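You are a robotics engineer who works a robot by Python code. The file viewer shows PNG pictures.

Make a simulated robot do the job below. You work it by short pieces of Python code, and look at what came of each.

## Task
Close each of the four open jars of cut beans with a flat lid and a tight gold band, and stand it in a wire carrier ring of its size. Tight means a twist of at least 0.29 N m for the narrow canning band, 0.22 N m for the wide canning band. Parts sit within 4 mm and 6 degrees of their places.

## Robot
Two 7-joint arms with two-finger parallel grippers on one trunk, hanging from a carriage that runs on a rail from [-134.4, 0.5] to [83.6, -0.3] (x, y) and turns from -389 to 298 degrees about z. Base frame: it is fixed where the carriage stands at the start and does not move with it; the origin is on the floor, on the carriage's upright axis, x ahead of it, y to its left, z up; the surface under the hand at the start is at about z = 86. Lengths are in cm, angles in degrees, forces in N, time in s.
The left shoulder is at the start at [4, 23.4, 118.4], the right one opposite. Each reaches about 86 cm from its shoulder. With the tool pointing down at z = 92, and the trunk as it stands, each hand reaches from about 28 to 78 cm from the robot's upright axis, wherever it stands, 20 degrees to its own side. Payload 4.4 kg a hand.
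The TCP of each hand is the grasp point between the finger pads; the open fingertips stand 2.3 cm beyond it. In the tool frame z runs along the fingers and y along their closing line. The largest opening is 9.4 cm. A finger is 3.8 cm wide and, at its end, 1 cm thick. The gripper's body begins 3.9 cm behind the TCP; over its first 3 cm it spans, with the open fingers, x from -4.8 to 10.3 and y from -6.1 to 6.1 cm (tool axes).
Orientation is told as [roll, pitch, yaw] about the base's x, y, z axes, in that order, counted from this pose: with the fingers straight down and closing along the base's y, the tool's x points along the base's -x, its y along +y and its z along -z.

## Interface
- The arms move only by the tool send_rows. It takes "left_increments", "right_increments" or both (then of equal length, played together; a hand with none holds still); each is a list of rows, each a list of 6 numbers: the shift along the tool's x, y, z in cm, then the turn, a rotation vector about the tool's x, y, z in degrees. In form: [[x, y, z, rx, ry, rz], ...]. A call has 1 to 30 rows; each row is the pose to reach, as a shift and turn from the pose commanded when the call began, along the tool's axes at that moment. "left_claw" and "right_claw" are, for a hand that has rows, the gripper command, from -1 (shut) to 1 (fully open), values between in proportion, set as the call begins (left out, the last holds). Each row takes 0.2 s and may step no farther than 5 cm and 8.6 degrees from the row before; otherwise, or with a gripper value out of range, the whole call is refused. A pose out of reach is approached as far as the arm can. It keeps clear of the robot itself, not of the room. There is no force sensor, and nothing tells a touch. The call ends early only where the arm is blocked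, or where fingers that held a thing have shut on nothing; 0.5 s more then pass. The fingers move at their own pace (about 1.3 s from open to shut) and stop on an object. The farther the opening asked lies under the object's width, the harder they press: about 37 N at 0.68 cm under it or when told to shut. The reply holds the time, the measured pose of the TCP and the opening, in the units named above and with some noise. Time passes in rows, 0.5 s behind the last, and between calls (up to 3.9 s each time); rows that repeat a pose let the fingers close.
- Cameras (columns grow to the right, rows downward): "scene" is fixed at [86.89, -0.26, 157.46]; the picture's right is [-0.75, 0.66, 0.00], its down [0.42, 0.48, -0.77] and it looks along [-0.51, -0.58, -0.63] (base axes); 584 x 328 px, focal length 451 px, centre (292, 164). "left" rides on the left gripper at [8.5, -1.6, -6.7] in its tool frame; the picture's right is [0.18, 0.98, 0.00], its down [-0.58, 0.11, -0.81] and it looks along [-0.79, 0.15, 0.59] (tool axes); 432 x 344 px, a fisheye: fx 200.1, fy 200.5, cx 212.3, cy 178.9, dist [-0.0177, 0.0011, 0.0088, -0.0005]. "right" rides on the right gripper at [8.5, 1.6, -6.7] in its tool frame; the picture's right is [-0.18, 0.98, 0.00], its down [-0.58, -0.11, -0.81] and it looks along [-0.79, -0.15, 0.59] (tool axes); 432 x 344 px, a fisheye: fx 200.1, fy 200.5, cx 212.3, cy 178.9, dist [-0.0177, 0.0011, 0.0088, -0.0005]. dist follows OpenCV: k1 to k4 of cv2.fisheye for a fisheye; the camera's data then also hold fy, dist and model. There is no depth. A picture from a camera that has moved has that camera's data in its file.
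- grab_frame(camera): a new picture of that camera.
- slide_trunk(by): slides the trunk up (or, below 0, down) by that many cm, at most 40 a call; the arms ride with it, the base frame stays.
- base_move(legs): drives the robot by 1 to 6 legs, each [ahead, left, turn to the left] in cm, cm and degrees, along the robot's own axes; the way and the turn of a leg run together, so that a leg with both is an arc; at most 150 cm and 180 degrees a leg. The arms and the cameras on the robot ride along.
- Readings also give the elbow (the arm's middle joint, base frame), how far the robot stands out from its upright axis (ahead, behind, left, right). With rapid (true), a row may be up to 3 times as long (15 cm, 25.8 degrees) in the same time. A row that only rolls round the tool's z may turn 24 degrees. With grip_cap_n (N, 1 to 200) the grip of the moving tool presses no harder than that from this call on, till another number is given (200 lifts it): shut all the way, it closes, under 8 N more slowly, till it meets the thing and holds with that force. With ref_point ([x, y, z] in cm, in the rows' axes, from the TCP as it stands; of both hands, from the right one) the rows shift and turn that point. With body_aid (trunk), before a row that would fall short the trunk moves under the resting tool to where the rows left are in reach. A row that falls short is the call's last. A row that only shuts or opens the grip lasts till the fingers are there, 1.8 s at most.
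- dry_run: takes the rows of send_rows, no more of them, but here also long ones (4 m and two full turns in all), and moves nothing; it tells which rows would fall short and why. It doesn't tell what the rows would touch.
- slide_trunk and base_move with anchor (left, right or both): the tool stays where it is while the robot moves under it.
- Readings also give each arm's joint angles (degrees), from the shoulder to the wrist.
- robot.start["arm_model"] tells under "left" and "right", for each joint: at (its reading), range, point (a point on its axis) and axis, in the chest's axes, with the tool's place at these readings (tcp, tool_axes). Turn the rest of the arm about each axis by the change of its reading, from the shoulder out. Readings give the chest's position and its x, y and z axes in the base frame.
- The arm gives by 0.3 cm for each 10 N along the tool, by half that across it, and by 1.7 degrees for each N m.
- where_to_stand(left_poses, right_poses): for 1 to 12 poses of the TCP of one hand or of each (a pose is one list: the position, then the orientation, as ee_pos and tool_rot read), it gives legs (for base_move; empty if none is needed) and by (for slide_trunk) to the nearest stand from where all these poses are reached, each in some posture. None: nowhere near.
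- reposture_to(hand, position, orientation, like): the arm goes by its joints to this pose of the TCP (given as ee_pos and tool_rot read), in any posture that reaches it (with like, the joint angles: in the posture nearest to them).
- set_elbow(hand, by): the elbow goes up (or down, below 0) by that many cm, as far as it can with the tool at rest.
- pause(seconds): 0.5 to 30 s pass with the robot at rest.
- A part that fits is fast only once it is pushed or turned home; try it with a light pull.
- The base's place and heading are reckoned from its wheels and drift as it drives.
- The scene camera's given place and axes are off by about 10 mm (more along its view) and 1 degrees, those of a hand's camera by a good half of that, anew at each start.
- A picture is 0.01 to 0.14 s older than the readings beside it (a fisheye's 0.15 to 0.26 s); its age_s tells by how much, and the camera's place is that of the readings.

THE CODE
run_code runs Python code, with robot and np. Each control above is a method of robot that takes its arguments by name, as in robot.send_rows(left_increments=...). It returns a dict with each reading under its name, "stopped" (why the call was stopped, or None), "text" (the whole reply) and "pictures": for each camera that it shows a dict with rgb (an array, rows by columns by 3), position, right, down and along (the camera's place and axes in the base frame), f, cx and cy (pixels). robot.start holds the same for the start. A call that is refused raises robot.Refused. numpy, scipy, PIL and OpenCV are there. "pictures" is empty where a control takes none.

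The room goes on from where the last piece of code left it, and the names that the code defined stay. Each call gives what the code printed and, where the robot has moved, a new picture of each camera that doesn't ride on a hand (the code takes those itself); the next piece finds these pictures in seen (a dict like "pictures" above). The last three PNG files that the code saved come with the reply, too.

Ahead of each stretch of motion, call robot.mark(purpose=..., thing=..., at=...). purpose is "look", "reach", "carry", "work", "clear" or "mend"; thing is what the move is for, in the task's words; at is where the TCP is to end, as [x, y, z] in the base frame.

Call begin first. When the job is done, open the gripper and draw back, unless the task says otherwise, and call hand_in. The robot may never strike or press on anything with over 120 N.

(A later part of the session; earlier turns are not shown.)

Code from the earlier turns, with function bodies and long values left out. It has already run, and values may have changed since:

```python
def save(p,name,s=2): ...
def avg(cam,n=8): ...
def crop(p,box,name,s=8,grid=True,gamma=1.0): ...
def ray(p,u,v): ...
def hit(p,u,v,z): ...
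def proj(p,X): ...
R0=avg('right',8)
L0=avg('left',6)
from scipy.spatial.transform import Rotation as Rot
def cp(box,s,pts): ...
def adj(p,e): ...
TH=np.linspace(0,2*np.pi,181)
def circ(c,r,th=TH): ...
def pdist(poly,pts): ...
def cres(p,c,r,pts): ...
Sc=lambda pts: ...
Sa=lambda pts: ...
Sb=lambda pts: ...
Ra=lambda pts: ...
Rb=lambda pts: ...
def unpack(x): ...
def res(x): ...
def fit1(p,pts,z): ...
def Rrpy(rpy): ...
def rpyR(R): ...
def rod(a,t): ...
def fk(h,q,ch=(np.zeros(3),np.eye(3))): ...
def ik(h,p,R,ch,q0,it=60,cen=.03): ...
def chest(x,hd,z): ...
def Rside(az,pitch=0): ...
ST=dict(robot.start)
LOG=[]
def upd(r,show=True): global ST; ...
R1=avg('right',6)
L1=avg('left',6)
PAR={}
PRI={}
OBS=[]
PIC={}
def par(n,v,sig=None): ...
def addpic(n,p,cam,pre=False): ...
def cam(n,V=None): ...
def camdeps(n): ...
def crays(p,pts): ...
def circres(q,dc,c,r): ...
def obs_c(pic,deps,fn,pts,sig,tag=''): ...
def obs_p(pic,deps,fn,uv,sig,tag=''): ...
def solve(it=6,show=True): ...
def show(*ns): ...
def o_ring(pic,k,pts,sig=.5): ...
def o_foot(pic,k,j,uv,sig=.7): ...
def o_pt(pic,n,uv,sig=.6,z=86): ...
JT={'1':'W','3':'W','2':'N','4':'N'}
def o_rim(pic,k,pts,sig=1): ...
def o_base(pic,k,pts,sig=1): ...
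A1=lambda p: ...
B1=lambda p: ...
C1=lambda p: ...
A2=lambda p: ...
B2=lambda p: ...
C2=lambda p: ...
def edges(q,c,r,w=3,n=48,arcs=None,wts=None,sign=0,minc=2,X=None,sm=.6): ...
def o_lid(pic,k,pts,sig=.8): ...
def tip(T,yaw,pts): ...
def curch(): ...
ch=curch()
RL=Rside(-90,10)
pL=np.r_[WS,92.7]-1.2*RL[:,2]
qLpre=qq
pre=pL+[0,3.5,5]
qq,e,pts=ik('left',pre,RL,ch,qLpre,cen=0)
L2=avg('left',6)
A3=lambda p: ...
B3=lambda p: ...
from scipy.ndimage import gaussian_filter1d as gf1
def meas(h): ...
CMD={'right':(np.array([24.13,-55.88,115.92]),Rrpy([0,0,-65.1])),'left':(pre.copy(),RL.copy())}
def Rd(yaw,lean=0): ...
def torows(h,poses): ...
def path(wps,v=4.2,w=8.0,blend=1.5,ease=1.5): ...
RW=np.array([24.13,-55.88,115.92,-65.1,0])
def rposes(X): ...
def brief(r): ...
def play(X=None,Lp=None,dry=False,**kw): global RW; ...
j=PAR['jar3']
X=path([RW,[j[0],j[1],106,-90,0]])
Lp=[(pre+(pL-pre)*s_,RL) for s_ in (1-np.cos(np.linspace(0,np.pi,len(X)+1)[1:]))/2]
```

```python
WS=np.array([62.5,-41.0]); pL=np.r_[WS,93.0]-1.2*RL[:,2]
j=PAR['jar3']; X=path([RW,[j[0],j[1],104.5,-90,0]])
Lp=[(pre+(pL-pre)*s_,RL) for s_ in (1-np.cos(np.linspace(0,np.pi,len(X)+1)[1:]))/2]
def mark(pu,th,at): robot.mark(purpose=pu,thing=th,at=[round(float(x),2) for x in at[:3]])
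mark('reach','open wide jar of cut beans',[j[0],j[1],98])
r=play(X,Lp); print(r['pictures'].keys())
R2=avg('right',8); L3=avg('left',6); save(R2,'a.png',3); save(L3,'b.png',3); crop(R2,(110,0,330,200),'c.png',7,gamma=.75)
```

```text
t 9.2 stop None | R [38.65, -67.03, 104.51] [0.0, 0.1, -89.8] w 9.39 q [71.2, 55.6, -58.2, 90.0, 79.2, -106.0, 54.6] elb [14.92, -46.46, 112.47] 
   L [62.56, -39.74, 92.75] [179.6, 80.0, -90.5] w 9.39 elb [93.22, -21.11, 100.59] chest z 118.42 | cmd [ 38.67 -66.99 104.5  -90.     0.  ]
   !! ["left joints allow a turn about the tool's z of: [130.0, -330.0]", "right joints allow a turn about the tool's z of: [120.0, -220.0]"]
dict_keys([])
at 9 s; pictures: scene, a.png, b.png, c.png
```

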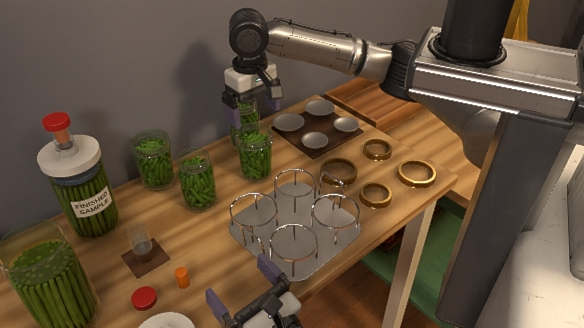

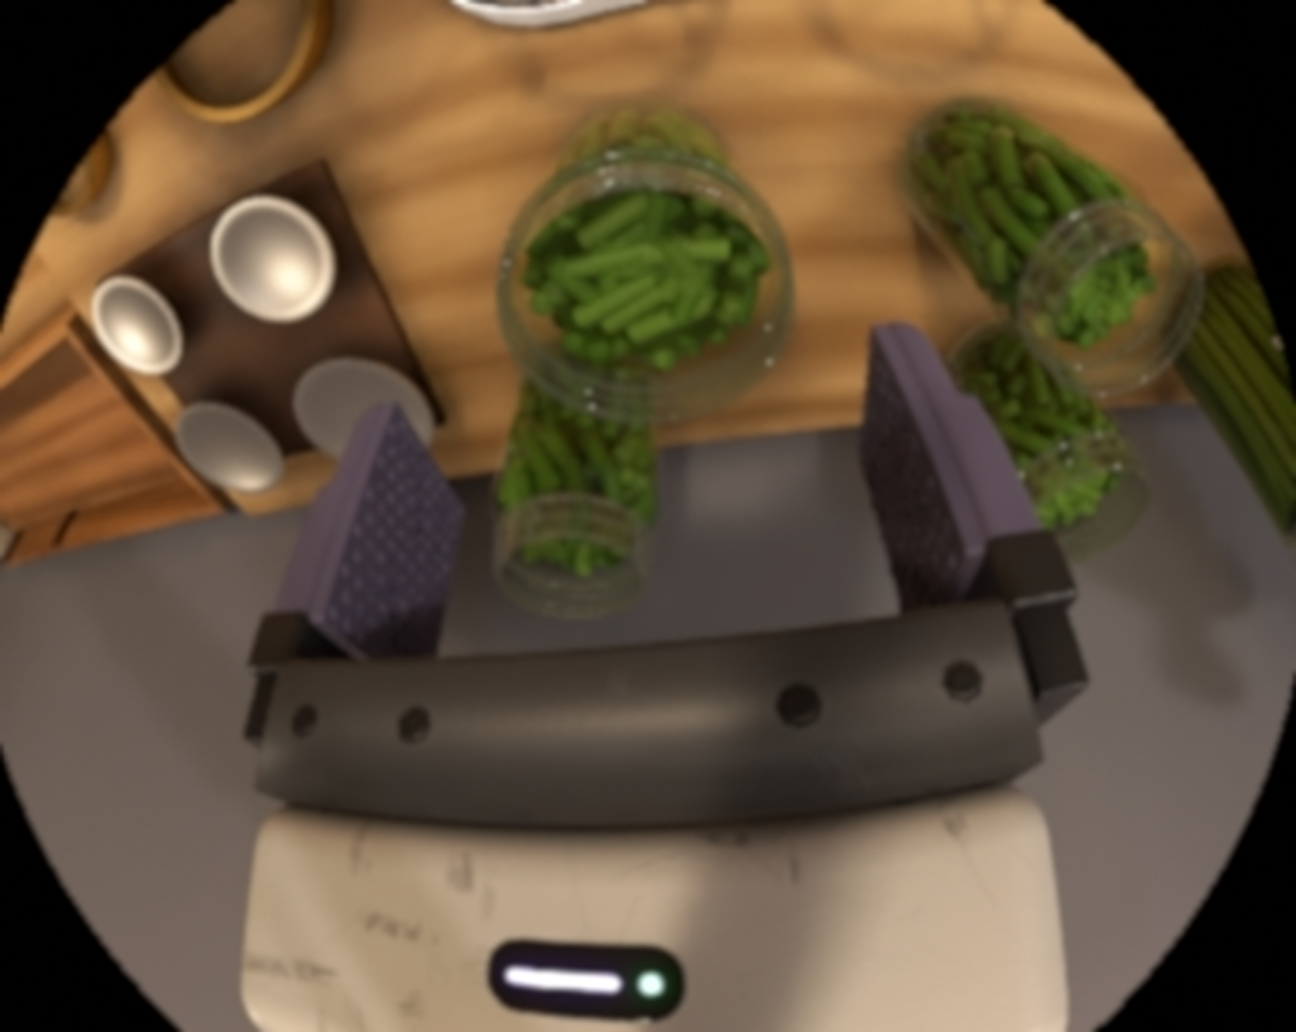

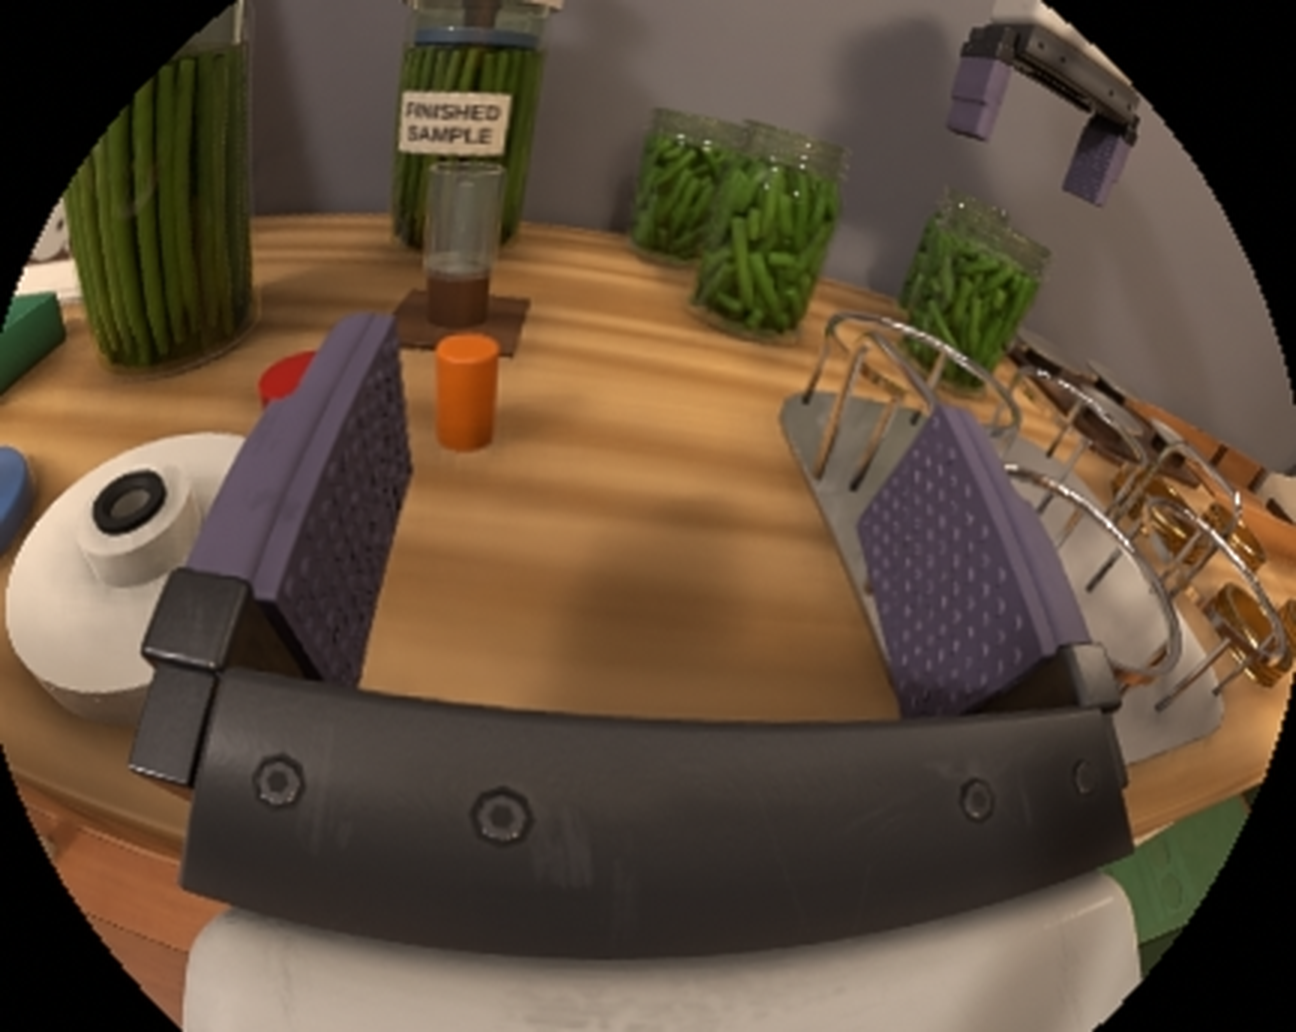

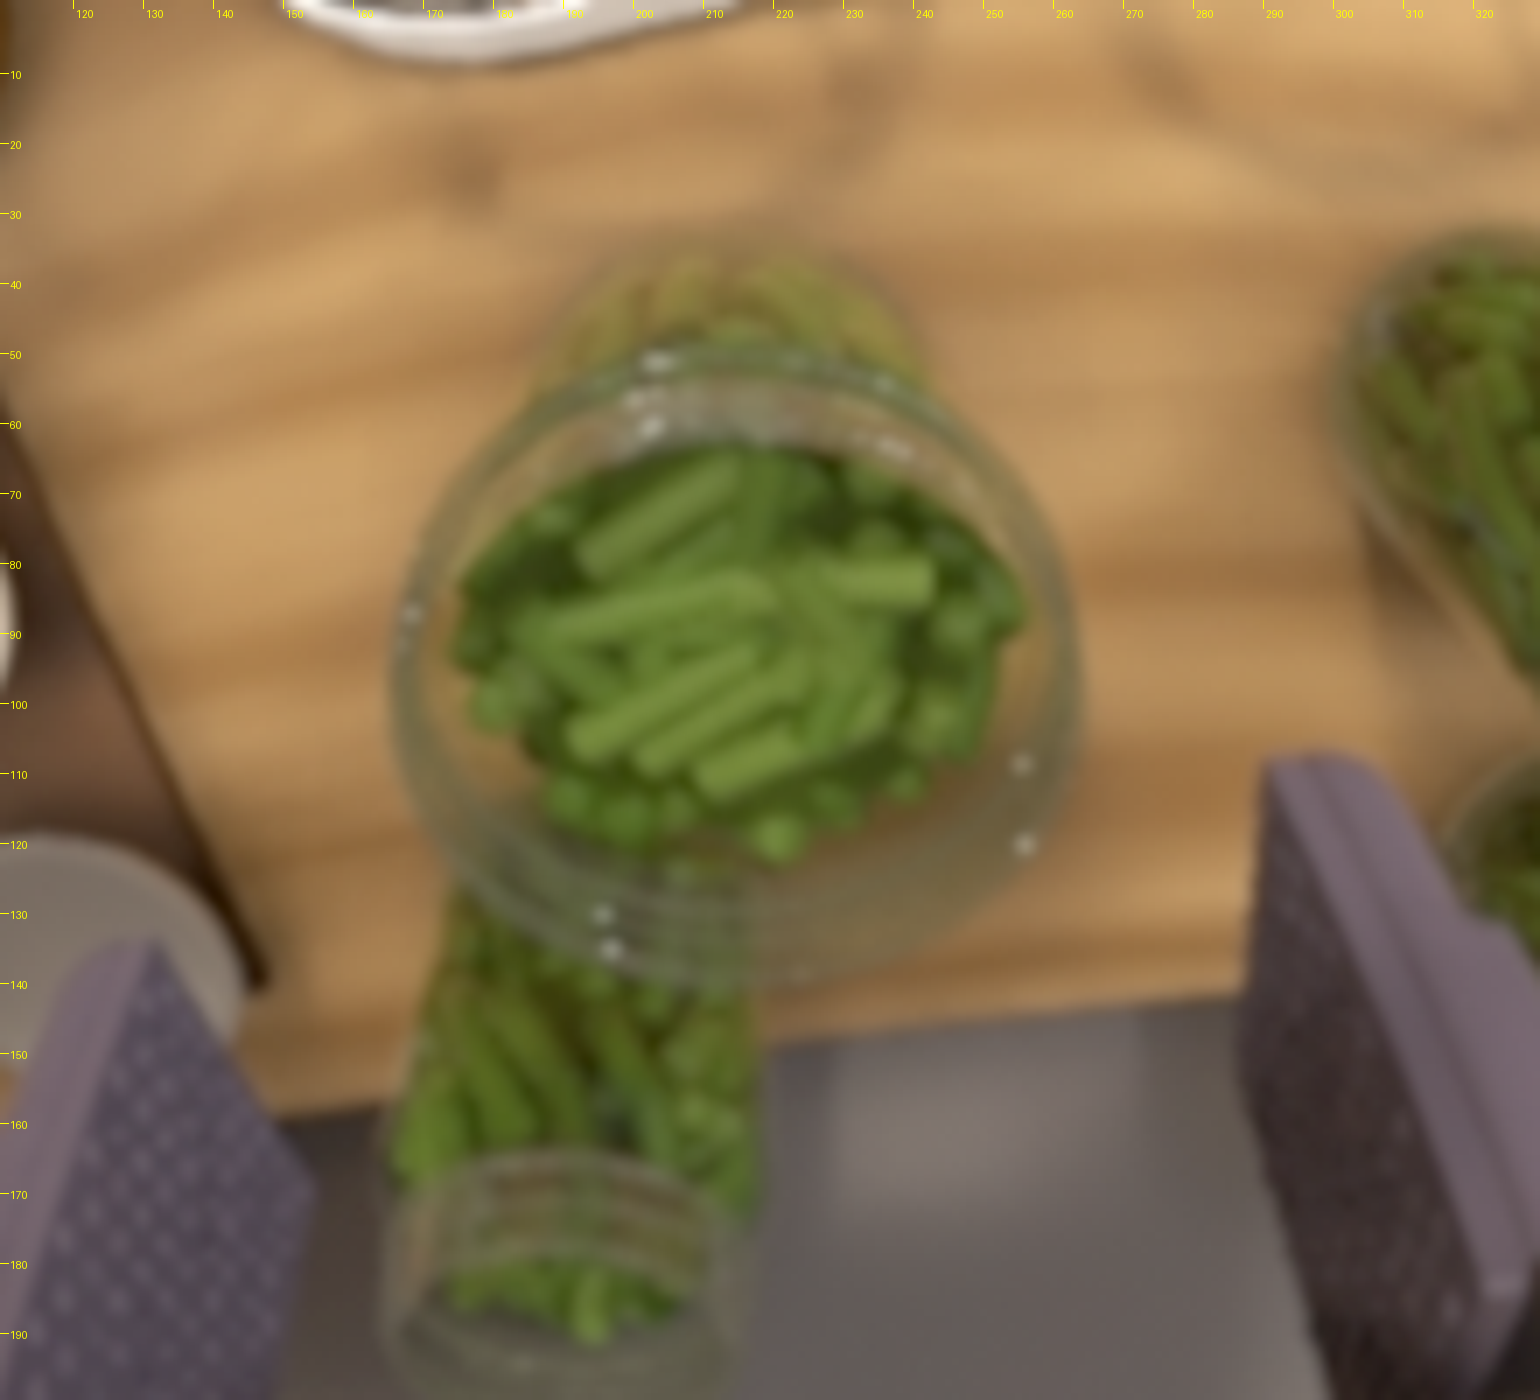

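```python
crop(L3,(200,0,400,175),'a.png',7,gamma=.8)
crop(R2,(0,0,170,185),'b.png',7,gamma=.8)
crop(R2,(270,20,432,230),'c.png',6,gamma=.7)
```

```text
at 9 s; pictures: a.png, b.png, c.png
```

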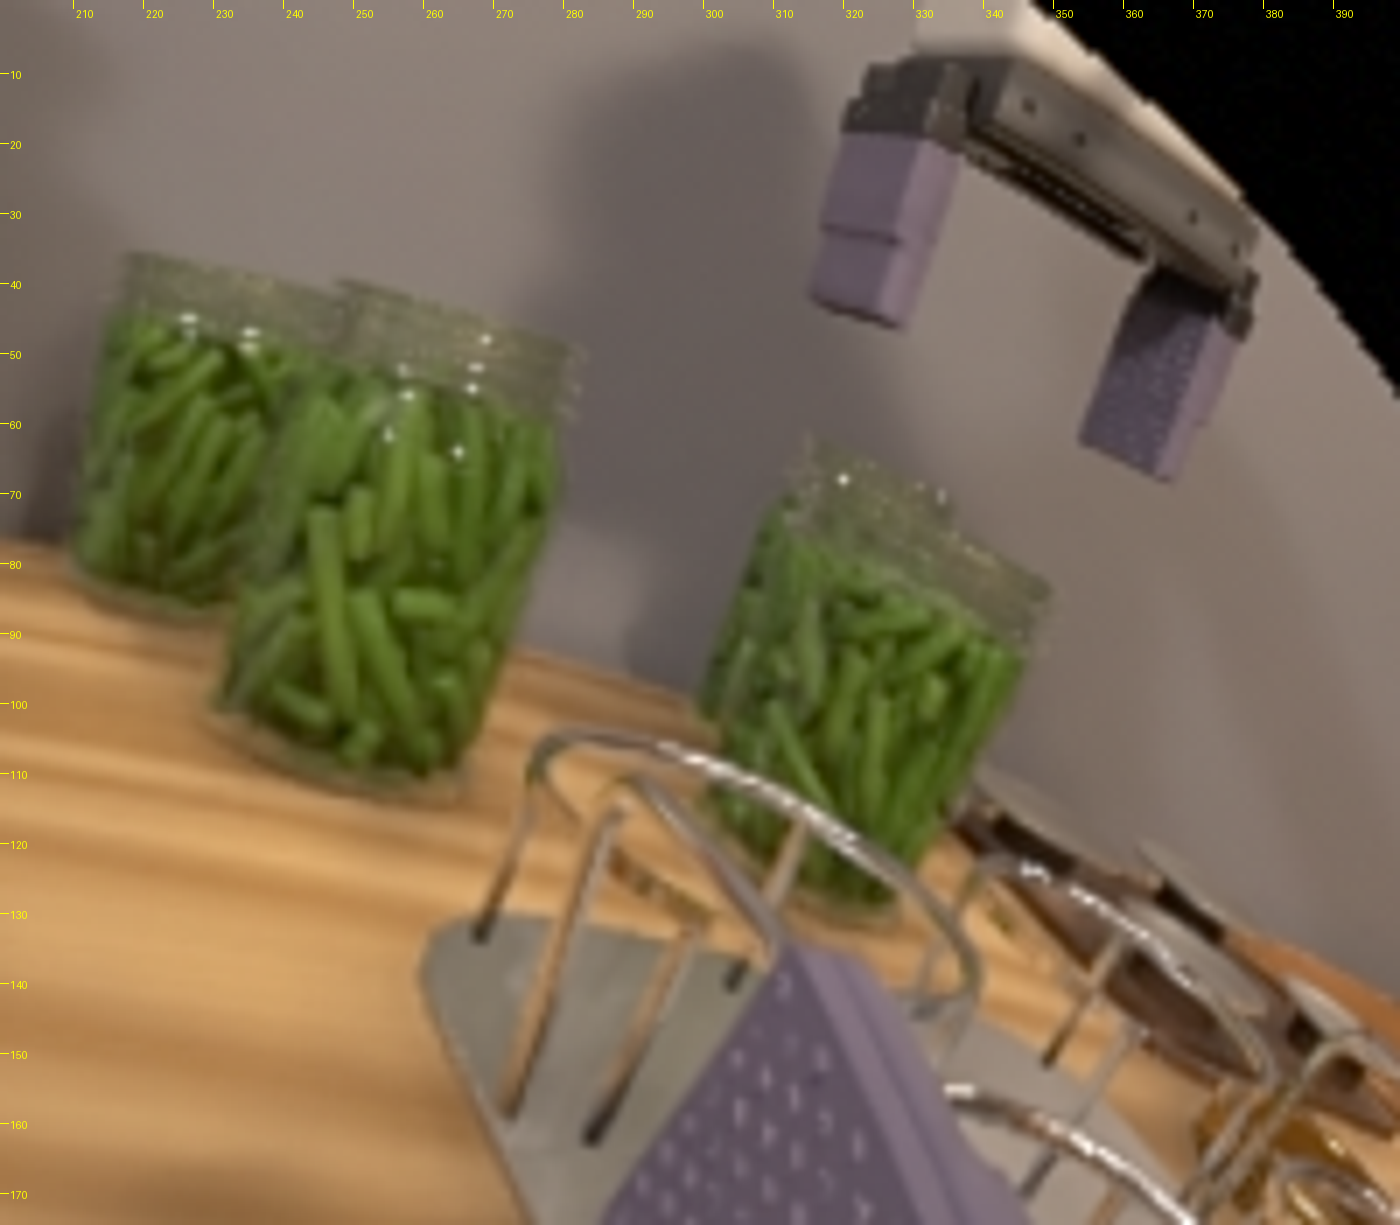

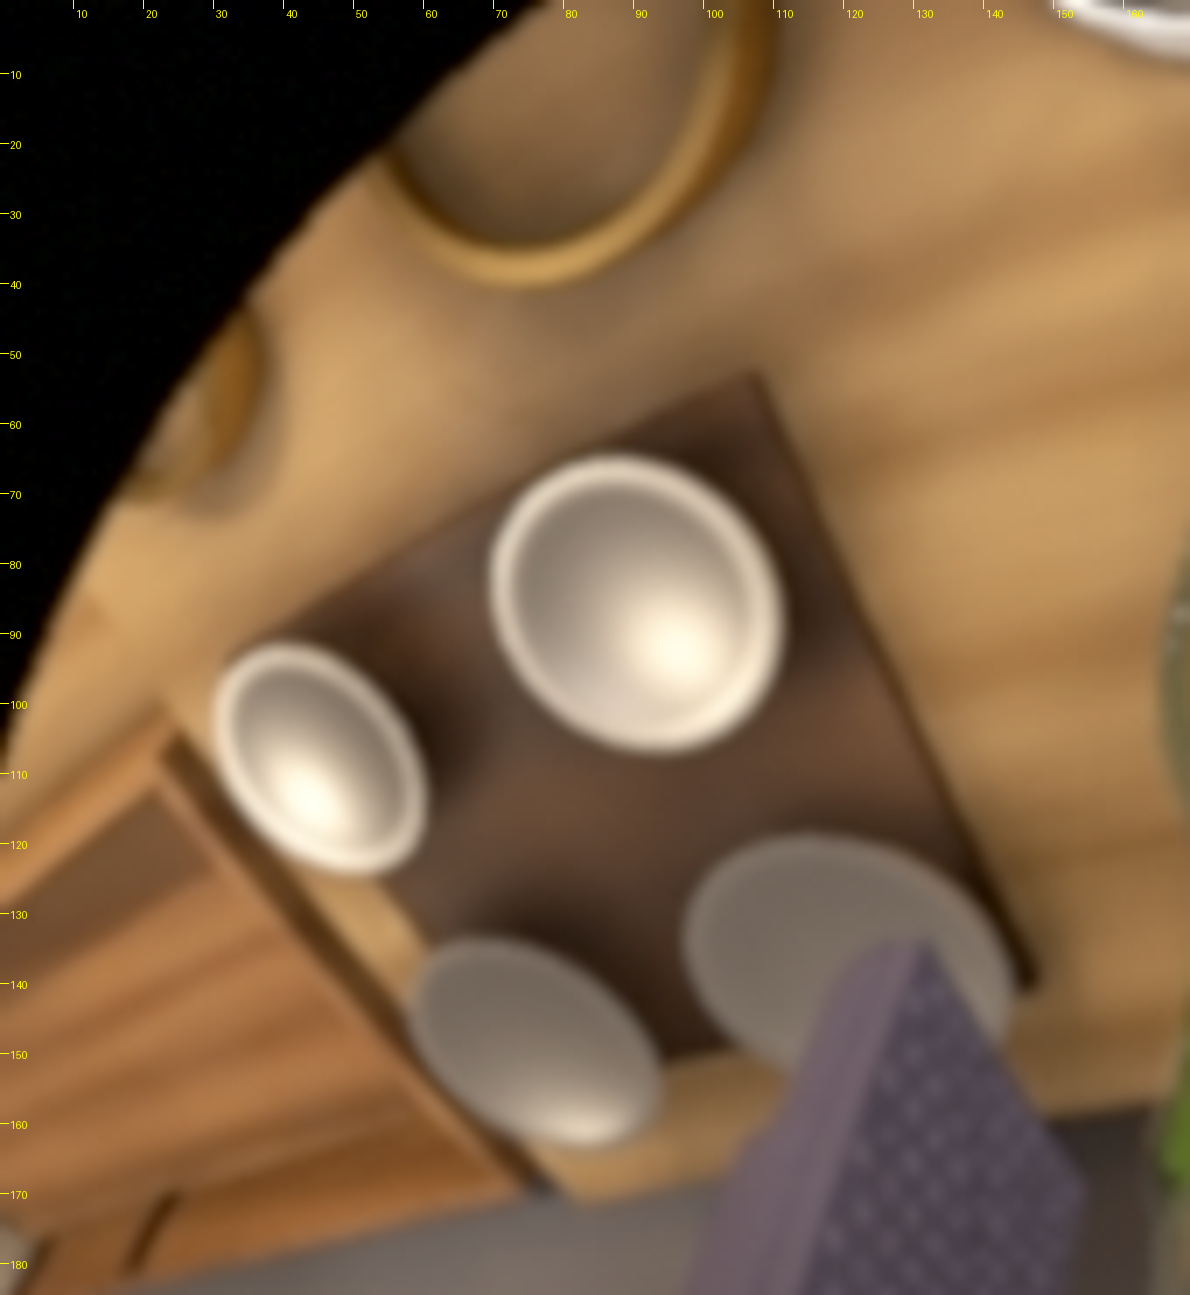

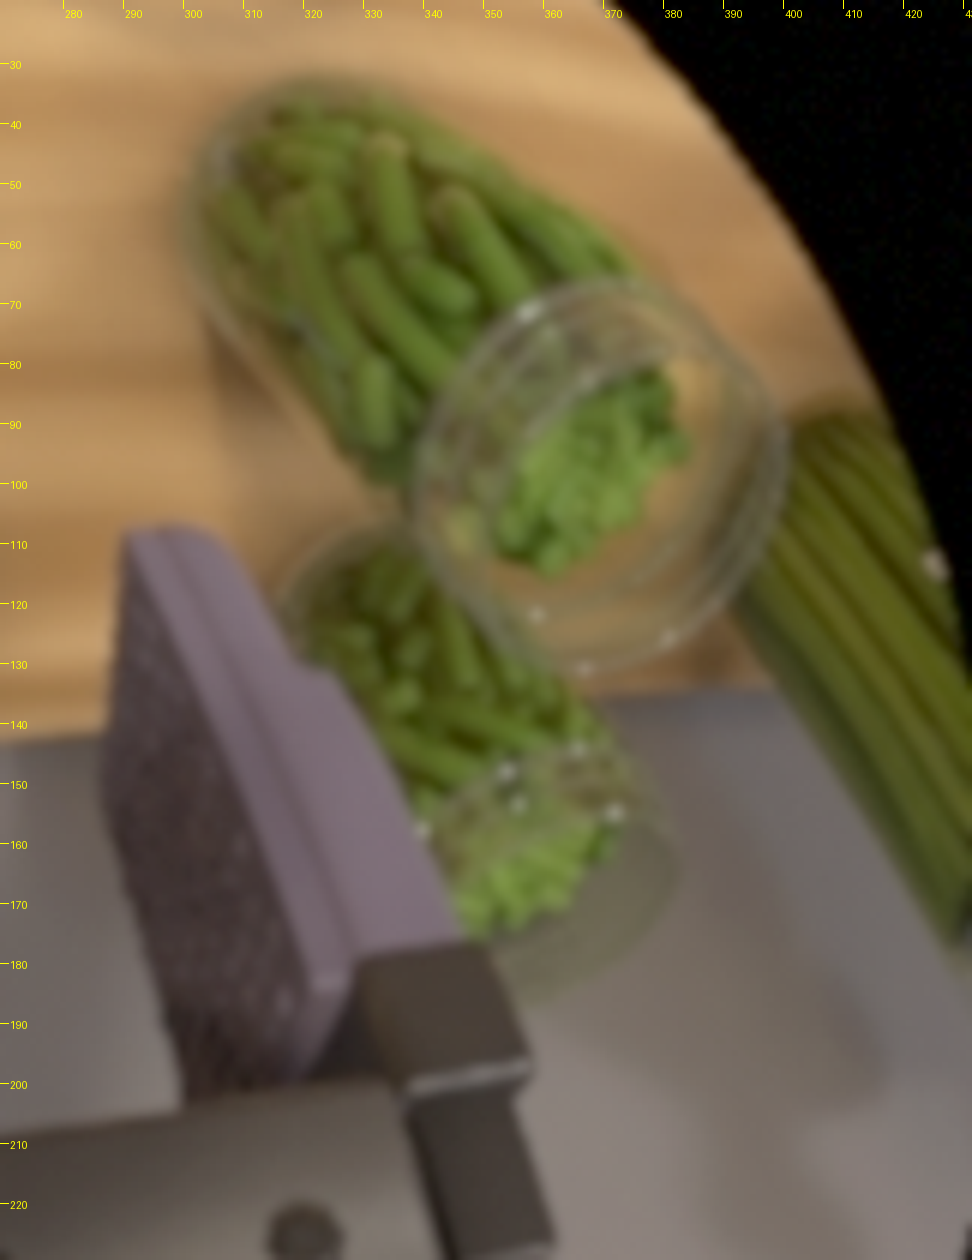

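```python
addpic('R2',R2,'eR'); addpic('L3',L3,'eL')
A4=lambda p:cp((200,0),7,p); B4=lambda p:cp((0,0),7,p); C4=lambda p:cp((270,20),6,p); D4=lambda p:cp((110,0),7,p)
def mount(sg,p):
    az=np.arctan2(1.6,8.5); ce=.8062; se=np.sqrt(1-ce**2)
    al=np.array([-ce*np.cos(az),-sg*ce*np.sin(az),se]); ri=np.array([-sg*np.sin(az),np.cos(az),0])
    return dict(p,position=np.array([8.5,1.6*sg,-6.7]),right=ri,down=np.cross(al,ri),along=al)
MT={'eR':mount(1,R2),'eL':mount(-1,L3)}
def toolpose(p,c):
    m=MT[c]; Mw=np.c_[p['right'],p['down'],p['along']]; U,_,Vt=np.linalg.svd(Mw); R=U@Vt@np.c_[m['right'],m['down'],m['along']].T; return p['position']-R@m['position'],R
for p_,c in [(R0,'eR'),(R1,'eR'),(R2,'eR'),(L0,'eL'),(L1,'eL'),(L2,'eL'),(L3,'eL')]:
    a,b=toolpose(p_,c); print(a.round(2),rpyR(b).round(2))
PIC['TR']=dict(p=MT['eR'],cam='eR',pre=False); PIC['TL']=dict(p=MT['eL'],cam='eL',pre=False)
par('fing',[1.9,1.9,4.695,2.3],[.06,.06,.03,.06])
def fcorn(V): a,b,y,z=V['fing']; return np.array([[a,-y,z],[-b,-y,z],[a,y,z],[-b,y,z]])
obs_p('TR',['fing'],fcorn,np.r_[B4([(927,936),(1088,1183)]),C4([(122,527),(98,765)])],.8,'fing')
obs_p('TL',['fing'],fcorn,A3([(47,456),(90,822),(1316,666),(1123,947)]),.7,'fing')
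par('bolt',[2.8,2,3.9,-4.9],[.5,.5,.5,.5])
def bolts(V): x,a,b,z=V['bolt']; return np.array([[x,-b,z],[x,-a,z],[x,a,z],[x,b,z]])
obs_p('TR',['bolt'],bolts,cp((0,0),3,[(305,720),(414,724),(799,705),(962,680)]),.7,'bolt')
obs_p('TL',['bolt'],bolts,cp((0,0),3,[(278,783),(502,816),(977,800),(1085,778)]),.7,'bolt')
TP2=toolpose(R2,'eR')
obs_p('L3',['fing'],lambda V:TP2[0]+fcorn(V)[:3]@TP2[1].T,A4([(1166,481),(1078,440),(905,331)]),.6,'rtips')
obs_p('L3',['bolt'],lambda V:TP2[0]+bolts(V)@TP2[1].T,A4([(1236,249),(1193,217),(1080,138),(1029,105)]),.5,'rbolts')
for (k,j),p_ in {('B',1):(480,939),('B',2):(592,1139),('B',0):(731,987),('A',0):(1048,1062)}.items(): o_foot('L3',k,j,A4([p_]))
o_ring('L3','B',A4([(536,770),(560,741),(620,740),(700,762),(780,797),(850,845),(930,910),(971,975)]),.5)
o_ring('L3','A',A4([(1030,869),(1090,900),(1150,941),(1230,1015),(1268,1070)]),.6)
o_ring('L3','D',A4([(960,1092),(1030,1113),(1090,1146),(1180,1215)]),.6)
o_pt('L3','orgc',cp((0,0),3,[(468,346)]),.7);o_pt('L3','mat0',cp((0,0),3,[(514,355)]),.8);o_pt('L3','mat2',cp((0,0),3,[(531,298)]),.8)
o_rim('L3','2',A4([(420,296),(500,320)]),.6); o_rim('L3','1',A4([(180,259),(270,277)]),.6); o_rim('L3','3',A4([(970,540),(1015,566)]),.6)
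o_pt('R2','brd0',B4([(757,367)]),.7); o_pt('R2','brd2',B4([(1030,993)]),1); o_pt('S','brd2',C2([(50,1018)]),.7)
o_rim('R2','3',D4([(388,690),(405,790),(460,885),(550,953),(660,990),(790,990),(900,955),(1000,885),(1065,790),(1084,690)]),.8)
o_rim('R2','2',C4([(790,450),(770,540),(725,605),(660,652),(585,676),(520,655)]),1)
o_rim('R2','1',C4([(682,865),(655,930),(600,980),(530,1006)]),1)
o_rim('R2','4',cp((0,0),3,[(494,570),(520,603),(575,617),(625,603),(648,570)]),1)
o_base('R2','2',C4([(190,275),(185,195),(225,115),(310,72),(385,85)]),1.2); o_base('R2','3',D4([(555,315),(620,255),(730,228),(840,252),(910,310)]),1.5); o_base('R2','1',C4([(278,615),(310,555),(380,522)]),1.2)
q=cam('R2')
for k,pts in {'N1':[(489,580),(620,452),(785,620),(660,755)],'N2':[(212,715),(290,642),(429,795),(355,877)],'W2':[(408,1005),(480,935),(664,1085),(585,1151)],'W1':[(682,945),(820,831),(1016,1000),(760,1058)]}.items():
    f_=fit1(q,B4(pts),88.8); e=edges(q,[*f_[:2],88.8],f_[2],2,24,wts=[-.3,0,1],sign=-1)
    if k=='W1': e=e[~((e[:,1]>130)&(e[:,0]>108)&(e[:,0]<143))]
    o_lid('R2',k,e,.8)
solve(5); show()
```

```text
[ 39.03 -48.15 115.91] [-0.13  0.02  0.1 ]
[ 24.   -55.85 115.94] [ -0.08   0.03 -65.15]
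[ 38.49 -67.23 104.48] [ -0.05   0.18 -89.8 ]
[ 51.98  -7.25 117.59] [0.01 0.   0.12]
[ 66.64 -50.45 117.63] [  0.03   0.02 -65.2 ]
[ 62.43 -36.24  97.46] [179.92  80.01 -90.21]
[ 62.38 -39.7   92.84] [179.75  79.98 -90.34]
rms 0.6 step 0.003
  bad TR fing [ 0.1 -0.2  0.1  0.2 -0.1  0.  -0.   4.6]
eS [ 0.82  0.35  2.63 -0.35 -0.01  0.22] +- [0.23 0.19 0.16 0.11 0.13 0.09]
eR [ 0.09  0.05  0.03 -0.8  -0.59  0.56] +- [0.02 0.04 0.06 0.1  0.09 0.08]
eL [-0.63 -0.21  1.75  0.21  0.46  0.34] +- [0.02 0.04 0.06 0.08 0.06 0.06]
odo [-0.3  -0.13  0.08] +- [0.09 0.07 0.13]
zt [85.76] +- [0.09]
zr [90.93] +- [0.05]
hf [0.49] +- [0.08]
ang [2.54] +- [0.29]
rsmall [4.32] +- [0.02]
rlarge [4.6] +- [0.01]
ringA [ 37.66 -54.81] +- [0.04 0.06]
ringB [ 49.26 -54.28] +- [0.03 0.06]
ringC [ 37.12 -43.14] +- [0.05 0.06]
ringD [ 48.74 -42.66] +- [0.05 0.06]
jW [11.77  4.01  3.59] +- [0.09 0.03 0.07]
jN [12.59  3.19  3.66] +- [0.09 0.04 0.06]
jar1 [ 57.18 -80.39] +- [0.09 0.14]
jar2 [ 53.57 -68.18] +- [0.05 0.08]
jar3 [ 38.56 -67.55] +- [0.04 0.08]
jar4 [ 33.42 -78.53] +- [0.08 0.14]
mat0 [ 66.67 -58.14  86.12] +- [0.05 0.1  0.11]
mat1 [ 73.58 -58.13  86.2 ] +- [0.08 0.11 0.16]
mat2 [ 66.66 -65.03  86.27] +- [0.06 0.12 0.12]
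redc [ 74.57 -53.07  87.1 ] +- [0.08 0.1  0.14]
orgc [ 67.66 -51.53  89.59] +- [0.05 0.09 0.09]
brd0 [ 25.31 -62.3   86.06] +- [0.11 0.11 0.2 ]
brd1 [  7.49 -61.55  86.54] +- [0.25 0.23 0.37]
tcor [  2.85 -84.77  85.48] +- [0.46 0.59 0.55]
zl [88.45] +- [0.07]
rlW [4.13] +- [0.02]
rlN [3.37] +- [0.02]
lidW1 [ 21.35 -75.71] +- [0.06 0.08]
lidW2 [ 10.31 -75.34] +- [0.08 0.09]
lidN1 [ 21.7  -65.39] +- [0.05 0.07]
lidN2 [ 10.72 -65.01] +- [0.07 0.08]
h0 [ 54.53 -50.93  92.45] +- [0.23 0.2  0.29]
h1 [ 54.17 -45.6   92.86] +- [0.22 0.19 0.27]
fing [1.85 1.84 4.74 2.3 ] +- [0.04 0.04 0.02 0.04]
bolt [ 2.63  2.14  3.9  -4.76] +- [0.06 0.02 0.04 0.05]
brd2 [ 24.03 -79.81  85.86] +- [0.82 1.06 1.1 ]
at 9 s; pictures: none, as the robot has not moved
```

```python
for i in range(4):
    r=robot.grab_frame(camera='right'); p=r['pictures']['right']; a,b=toolpose(p,'eR'); print(a.round(2),rpyR(b).round(2),list(r.keys()))
for l in [robot.start]+LOG:
    ch=(np.array(l['chest position']),np.array(l['chest axes']).T)
    print(l['t'],l['chest position'],l['robot x, y, heading'])
    for h in ['left','right']:
        a,b,_,_=fk(h,l[h+'_joint angles'],ch); print('   ',h,a.round(2),rpyR(b).round(2),l[h+'_ee_pos'],l[h+'_tool_rot'])
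```

```text
[ 38.49 -67.23 104.48] [ -0.05   0.18 -89.8 ] ['stopped', 'text', 'taken', 'pictures']
[ 38.49 -67.23 104.48] [ -0.05   0.18 -89.8 ] ['stopped', 'text', 'taken', 'pictures']
[ 38.49 -67.23 104.48] [ -0.05   0.18 -89.8 ] ['stopped', 'text', 'taken', 'pictures']
[ 38.49 -67.23 104.48] [ -0.05   0.18 -89.8 ] ['stopped', 'text', 'taken', 'pictures']
0.0 [0.01, -0.02, 118.45] [0.07, 0.09, 0.0]
    left [ 52.05  -7.19 117.66] [0.08 0.01 0.1 ] [52.08, -7.17, 117.56] [-0.1, 0.0, 0.1]
    right [ 39.13 -48.25 116.  ] [-0.05  0.01  0.06] [39.0, -48.2, 115.96] [0.0, 0.0, 0.1]
3.4 [51.51, -0.3, 118.44] [51.56, -0.41, -65.1]
    left [ 66.81 -50.55 117.64] [  0.08   0.03 -65.12] [66.81, -50.45, 117.59] [0.0, 0.0, -65.2]
    right [ 24.11 -56.03 115.99] [ -0.06   0.02 -65.16] [24.1, -55.87, 115.9] [0.0, 0.0, -65.1]
7.3 [51.7, -0.27, 118.41] [51.6, -0.41, -65.1]
    left [ 62.63 -36.37  97.47] [179.77  80.05 -90.16] [62.5, -36.2, 97.56] [179.8, 80.1, -90.2]
    right [ 24.28 -55.99 115.96] [ -0.04   0.01 -65.19] [24.15, -55.88, 115.9] [0.0, 0.0, -65.1]
9.2 [51.57, -0.22, 118.42] [51.6, -0.41, -65.1]
    left [ 62.45 -39.81  92.94] [179.43  80.03 -90.66] [62.56, -39.74, 92.75] [179.6, 80.0, -90.5]
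    right [ 38.63 -67.19 104.58] [ -0.08   0.17 -89.87] [38.65, -67.03, 104.51] [0.0, 0.1, -89.8]
at 9 s; pictures: none, as the robot has not moved
```

```python
def setpose(p,c,pos,R=None):
    if R is None: R=toolpose(p,c)[1]
    m=MT[c]; p['position']=np.array(pos)+R@m['position']
    for k in ['right','down','along']: p[k]=R@m[k]
setpose(R0,'eR',[39.05,-48.2,115.95]); setpose(R1,'eR',[24.11,-55.89,115.92]); setpose(R2,'eR',[38.63,-67.07,104.5])
setpose(L1,'eL',[66.77,-50.46,117.61]); setpose(L2,'eL',[62.5,-36.27,97.52]); setpose(L3,'eL',[62.49,-39.77,92.8])
TP2=toolpose(R2,'eR')
for n in PIC:
    if 'n'+n in PRI: PRI['n'+n]=(np.zeros(6),np.array([.04]*3+[.05]*3))
def addpic(n,p,cam,pre=False):
    PIC[n]=dict(p=p,cam=cam,pre=pre)
    if cam!='eS': par('n'+n,np.zeros(6),[.04]*3+[.05]*3)
def snap(h,name=None,n=6):
    p=avg(h,n); c='eR' if h=='right' else 'eL'; a,R=toolpose(p,c); m=np.array(ST[h+'_ee_pos']); cm=CMD[h][0]
    ok=np.abs(cm-(.6*m+.4*a))<.2
    pos=np.where(ok,.4*m+.35*cm+.25*a,.6*m+.4*a); print(h,'pic',a.round(2),'read',m,'cmd',cm.round(2),'rot',rpyR(R).round(2))
    setpose(p,c,pos,R); p['T']=(pos,R)
    if name: addpic(name,p,c)
    return p
OBS[:]=[o for o in OBS if not(o['pic']=='TR' and o['tag']=='fing')]
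obs_p('TR',['fing'],lambda V:fcorn(V)[:3],np.r_[B4([(927,936),(1088,1183)]),C4([(122,527)])],.8,'fing')
solve(4); show()
def overlay(q,box,name,s=6,circs=(),pts=(),gamma=.75,polys=()):
    from PIL import ImageDraw
    im=crop(q,box,name,s,gamma=gamma); d=ImageDraw.Draw(im)
    f=lambda U:(np.atleast_2d(U)-box[:2]+.5)*s
    for X_ in [circ(c,r,TH[::3]) for c,r in circs]+list(polys):
        for x,y in f(proj(q,X_)): d.ellipse([x-1,y-1,x+1,y+1],fill=(0,255,255))
    for P_ in pts:
        for x,y in f(P_): d.ellipse([x-1.5,y-1.5,x+1.5,y+1.5],fill=(255,0,0))
    im.save(name)
zt=PAR['zt'][0]
overlay(cam('R2'),(110,0,420,220),'a.png',5,[([*PAR['jar'+k],zt+PAR['j'+JT[k]][0]],PAR['j'+JT[k]][1]) for k in '1234']+[([*PAR['jar'+k],zt+.4],PAR['j'+JT[k]][2]) for k in '1234'])
```

```text
rms 0.55 step 0.0
eS [ 0.84  0.4   2.64 -0.35 -0.05  0.21] +- [0.23 0.19 0.16 0.11 0.13 0.09]
eR [ 0.08  0.09  0.01 -0.73 -0.45  0.53] +- [0.02 0.04 0.07 0.1  0.1  0.08]
eL [-0.64 -0.17  1.73  0.32  0.51  0.37] +- [0.02 0.04 0.06 0.08 0.07 0.06]
odo [-0.17 -0.07  0.03] +- [0.1  0.08 0.13]
zt [85.88] +- [0.09]
zr [91.] +- [0.05]
hf [0.46] +- [0.08]
ang [2.57] +- [0.29]
rsmall [4.32] +- [0.02]
rlarge [4.59] +- [0.01]
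ringA [ 37.8  -54.75] +- [0.05 0.06]
ringB [ 49.38 -54.21] +- [0.04 0.06]
ringC [ 37.25 -43.1 ] +- [0.05 0.06]
ringD [ 48.86 -42.6 ] +- [0.05 0.06]
jW [11.74  4.    3.59] +- [0.09 0.03 0.07]
jN [12.55  3.18  3.65] +- [0.09 0.04 0.06]
jar1 [ 57.31 -80.22] +- [0.09 0.14]
jar2 [ 53.71 -68.03] +- [0.06 0.09]
jar3 [ 38.71 -67.41] +- [0.05 0.08]
jar4 [ 33.61 -78.38] +- [0.09 0.14]
mat0 [ 66.75 -58.03  86.23] +- [0.06 0.1  0.11]
mat1 [ 73.65 -58.02  86.3 ] +- [0.08 0.11 0.16]
mat2 [ 66.75 -64.9   86.39] +- [0.06 0.12 0.12]
redc [ 74.64 -52.97  87.2 ] +- [0.08 0.1  0.14]
orgc [ 67.74 -51.45  89.68] +- [0.05 0.09 0.09]
brd0 [ 25.48 -62.19  86.17] +- [0.11 0.12 0.2 ]
brd1 [  7.7  -61.51  86.61] +- [0.25 0.23 0.37]
tcor [  3.21 -84.54  85.68] +- [0.45 0.59 0.54]
zl [88.56] +- [0.08]
rlW [4.12] +- [0.02]
rlN [3.36] +- [0.02]
lidW1 [ 21.56 -75.58] +- [0.07 0.09]
lidW2 [ 10.56 -75.22] +- [0.09 0.1 ]
lidN1 [ 21.89 -65.29] +- [0.06 0.07]
lidN2 [ 10.94 -64.94] +- [0.08 0.09]
h0 [ 54.64 -50.86  92.53] +- [0.23 0.2  0.29]
h1 [ 54.28 -45.52  92.94] +- [0.22 0.19 0.27]
fing [1.85 1.86 4.74 2.26] +- [0.04 0.04 0.02 0.04]
bolt [ 2.61  2.14  3.91 -4.8 ] +- [0.06 0.02 0.04 0.05]
brd2 [ 24.32 -79.56  86.07] +- [0.81 1.05 1.09]
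at 9 s; pictures: a.png
```

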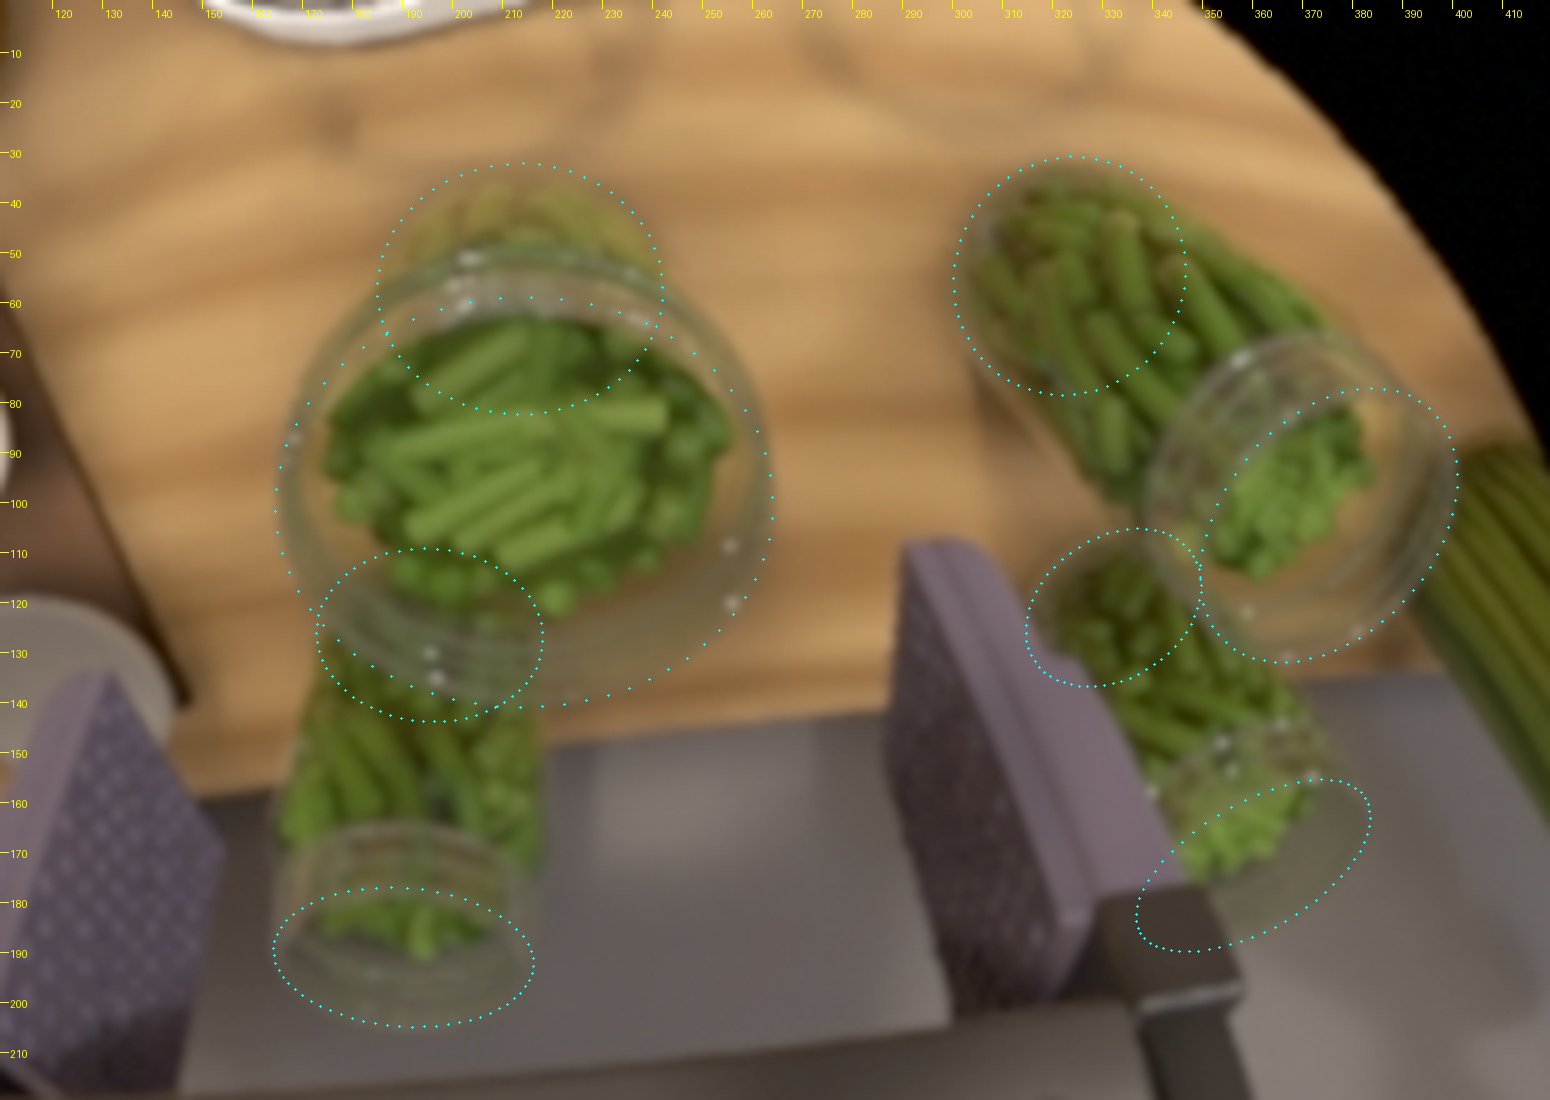

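```python
def brief(r):
    print('t',r['t'],'stop',r['stopped'],'| R',r['right_ee_pos'],r['right_tool_rot'],'w',r['right_gripper_width'],'q',r['right_joint angles'],'elb',r['right_elbow'],'\n   L',r['left_ee_pos'],r['left_tool_rot'],'w',r['left_gripper_width'],'elb',r['left_elbow'],'chest z',r['chest position'][2],'| cmd',RW.round(2))
    extra=[l for l in r['text'].split('\n') if l.split(':')[0] not in robot.start and not l.startswith('left joints allow')]
    if extra: print('   !!',extra)
def lmove(p1,n):
    p0=CMD['left'][0]; return [(p0+(p1-p0)*s_,RL) for s_ in (1-np.cos(np.linspace(0,np.pi,n+1)[1:]))/2]
def grip(h,claw,cap=None):
    a={h+'_increments':[[0.]*6],h+'_claw':float(claw)}
    if cap: a['grip_cap_n']=cap
    r=upd(robot.send_rows(**a),False); brief(r); return r
WS=np.array([62.5,-40.3]); pL=np.r_[WS,92.3]-1.2*RL[:,2]
j=PAR['jar3'].copy(); X=path([RW,[*j,101.5,-90,0],[*j,98.2,-90,0]],v=2)
mark('reach','open wide jar of cut beans',[*j,98.2])
play(X,lmove(pL,len(X)))
grip('right',-1,30)
R3=snap('right'); overlay(adj(R3,PAR['eR']),(90,30,350,240),'a.png',6,[([*j,zt+11.74],4.0),([*j,zt+.4],3.59)])
```

```text
t 10.6 stop None | R [38.81, -67.47, 98.24] [0.0, 0.3, -90.4] w 9.39 q [65.1, 55.3, -59.4, 88.9, 75.9, -99.4, 53.8] elb [14.57, -45.98, 109.83] 
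   L [62.49, -39.11, 92.13] [179.6, 80.0, -90.5] w 9.39 elb [93.29, -21.12, 100.3] chest z 118.42 | cmd [ 38.71 -67.41  98.2  -90.     0.  ]
   !! ["right joints allow a turn about the tool's z of: [120.0, -220.0]"]
t 11.8 stop None | R [38.86, -67.47, 98.2] [0.0, 0.4, -90.3] w 8.1 q [65.3, 55.3, -59.3, 88.8, 76.1, -99.6, 53.7] elb [14.57, -45.98, 109.83] 
   L [62.51, -39.1, 92.13] [179.7, 80.0, -90.4] w 9.39 elb [93.41, -20.96, 100.37] chest z 118.42 | cmd [ 38.71 -67.41  98.2  -90.     0.  ]
   !! ["right joints allow a turn about the tool's z of: [120.0, -220.0]"]
right pic [ 38.67 -67.36  98.23] read [ 38.86 -67.47  98.2 ] cmd [ 38.71 -67.41  98.2 ] rot [  0.     0.2  -90.24]
at 12 s; pictures: scene, a.png
```

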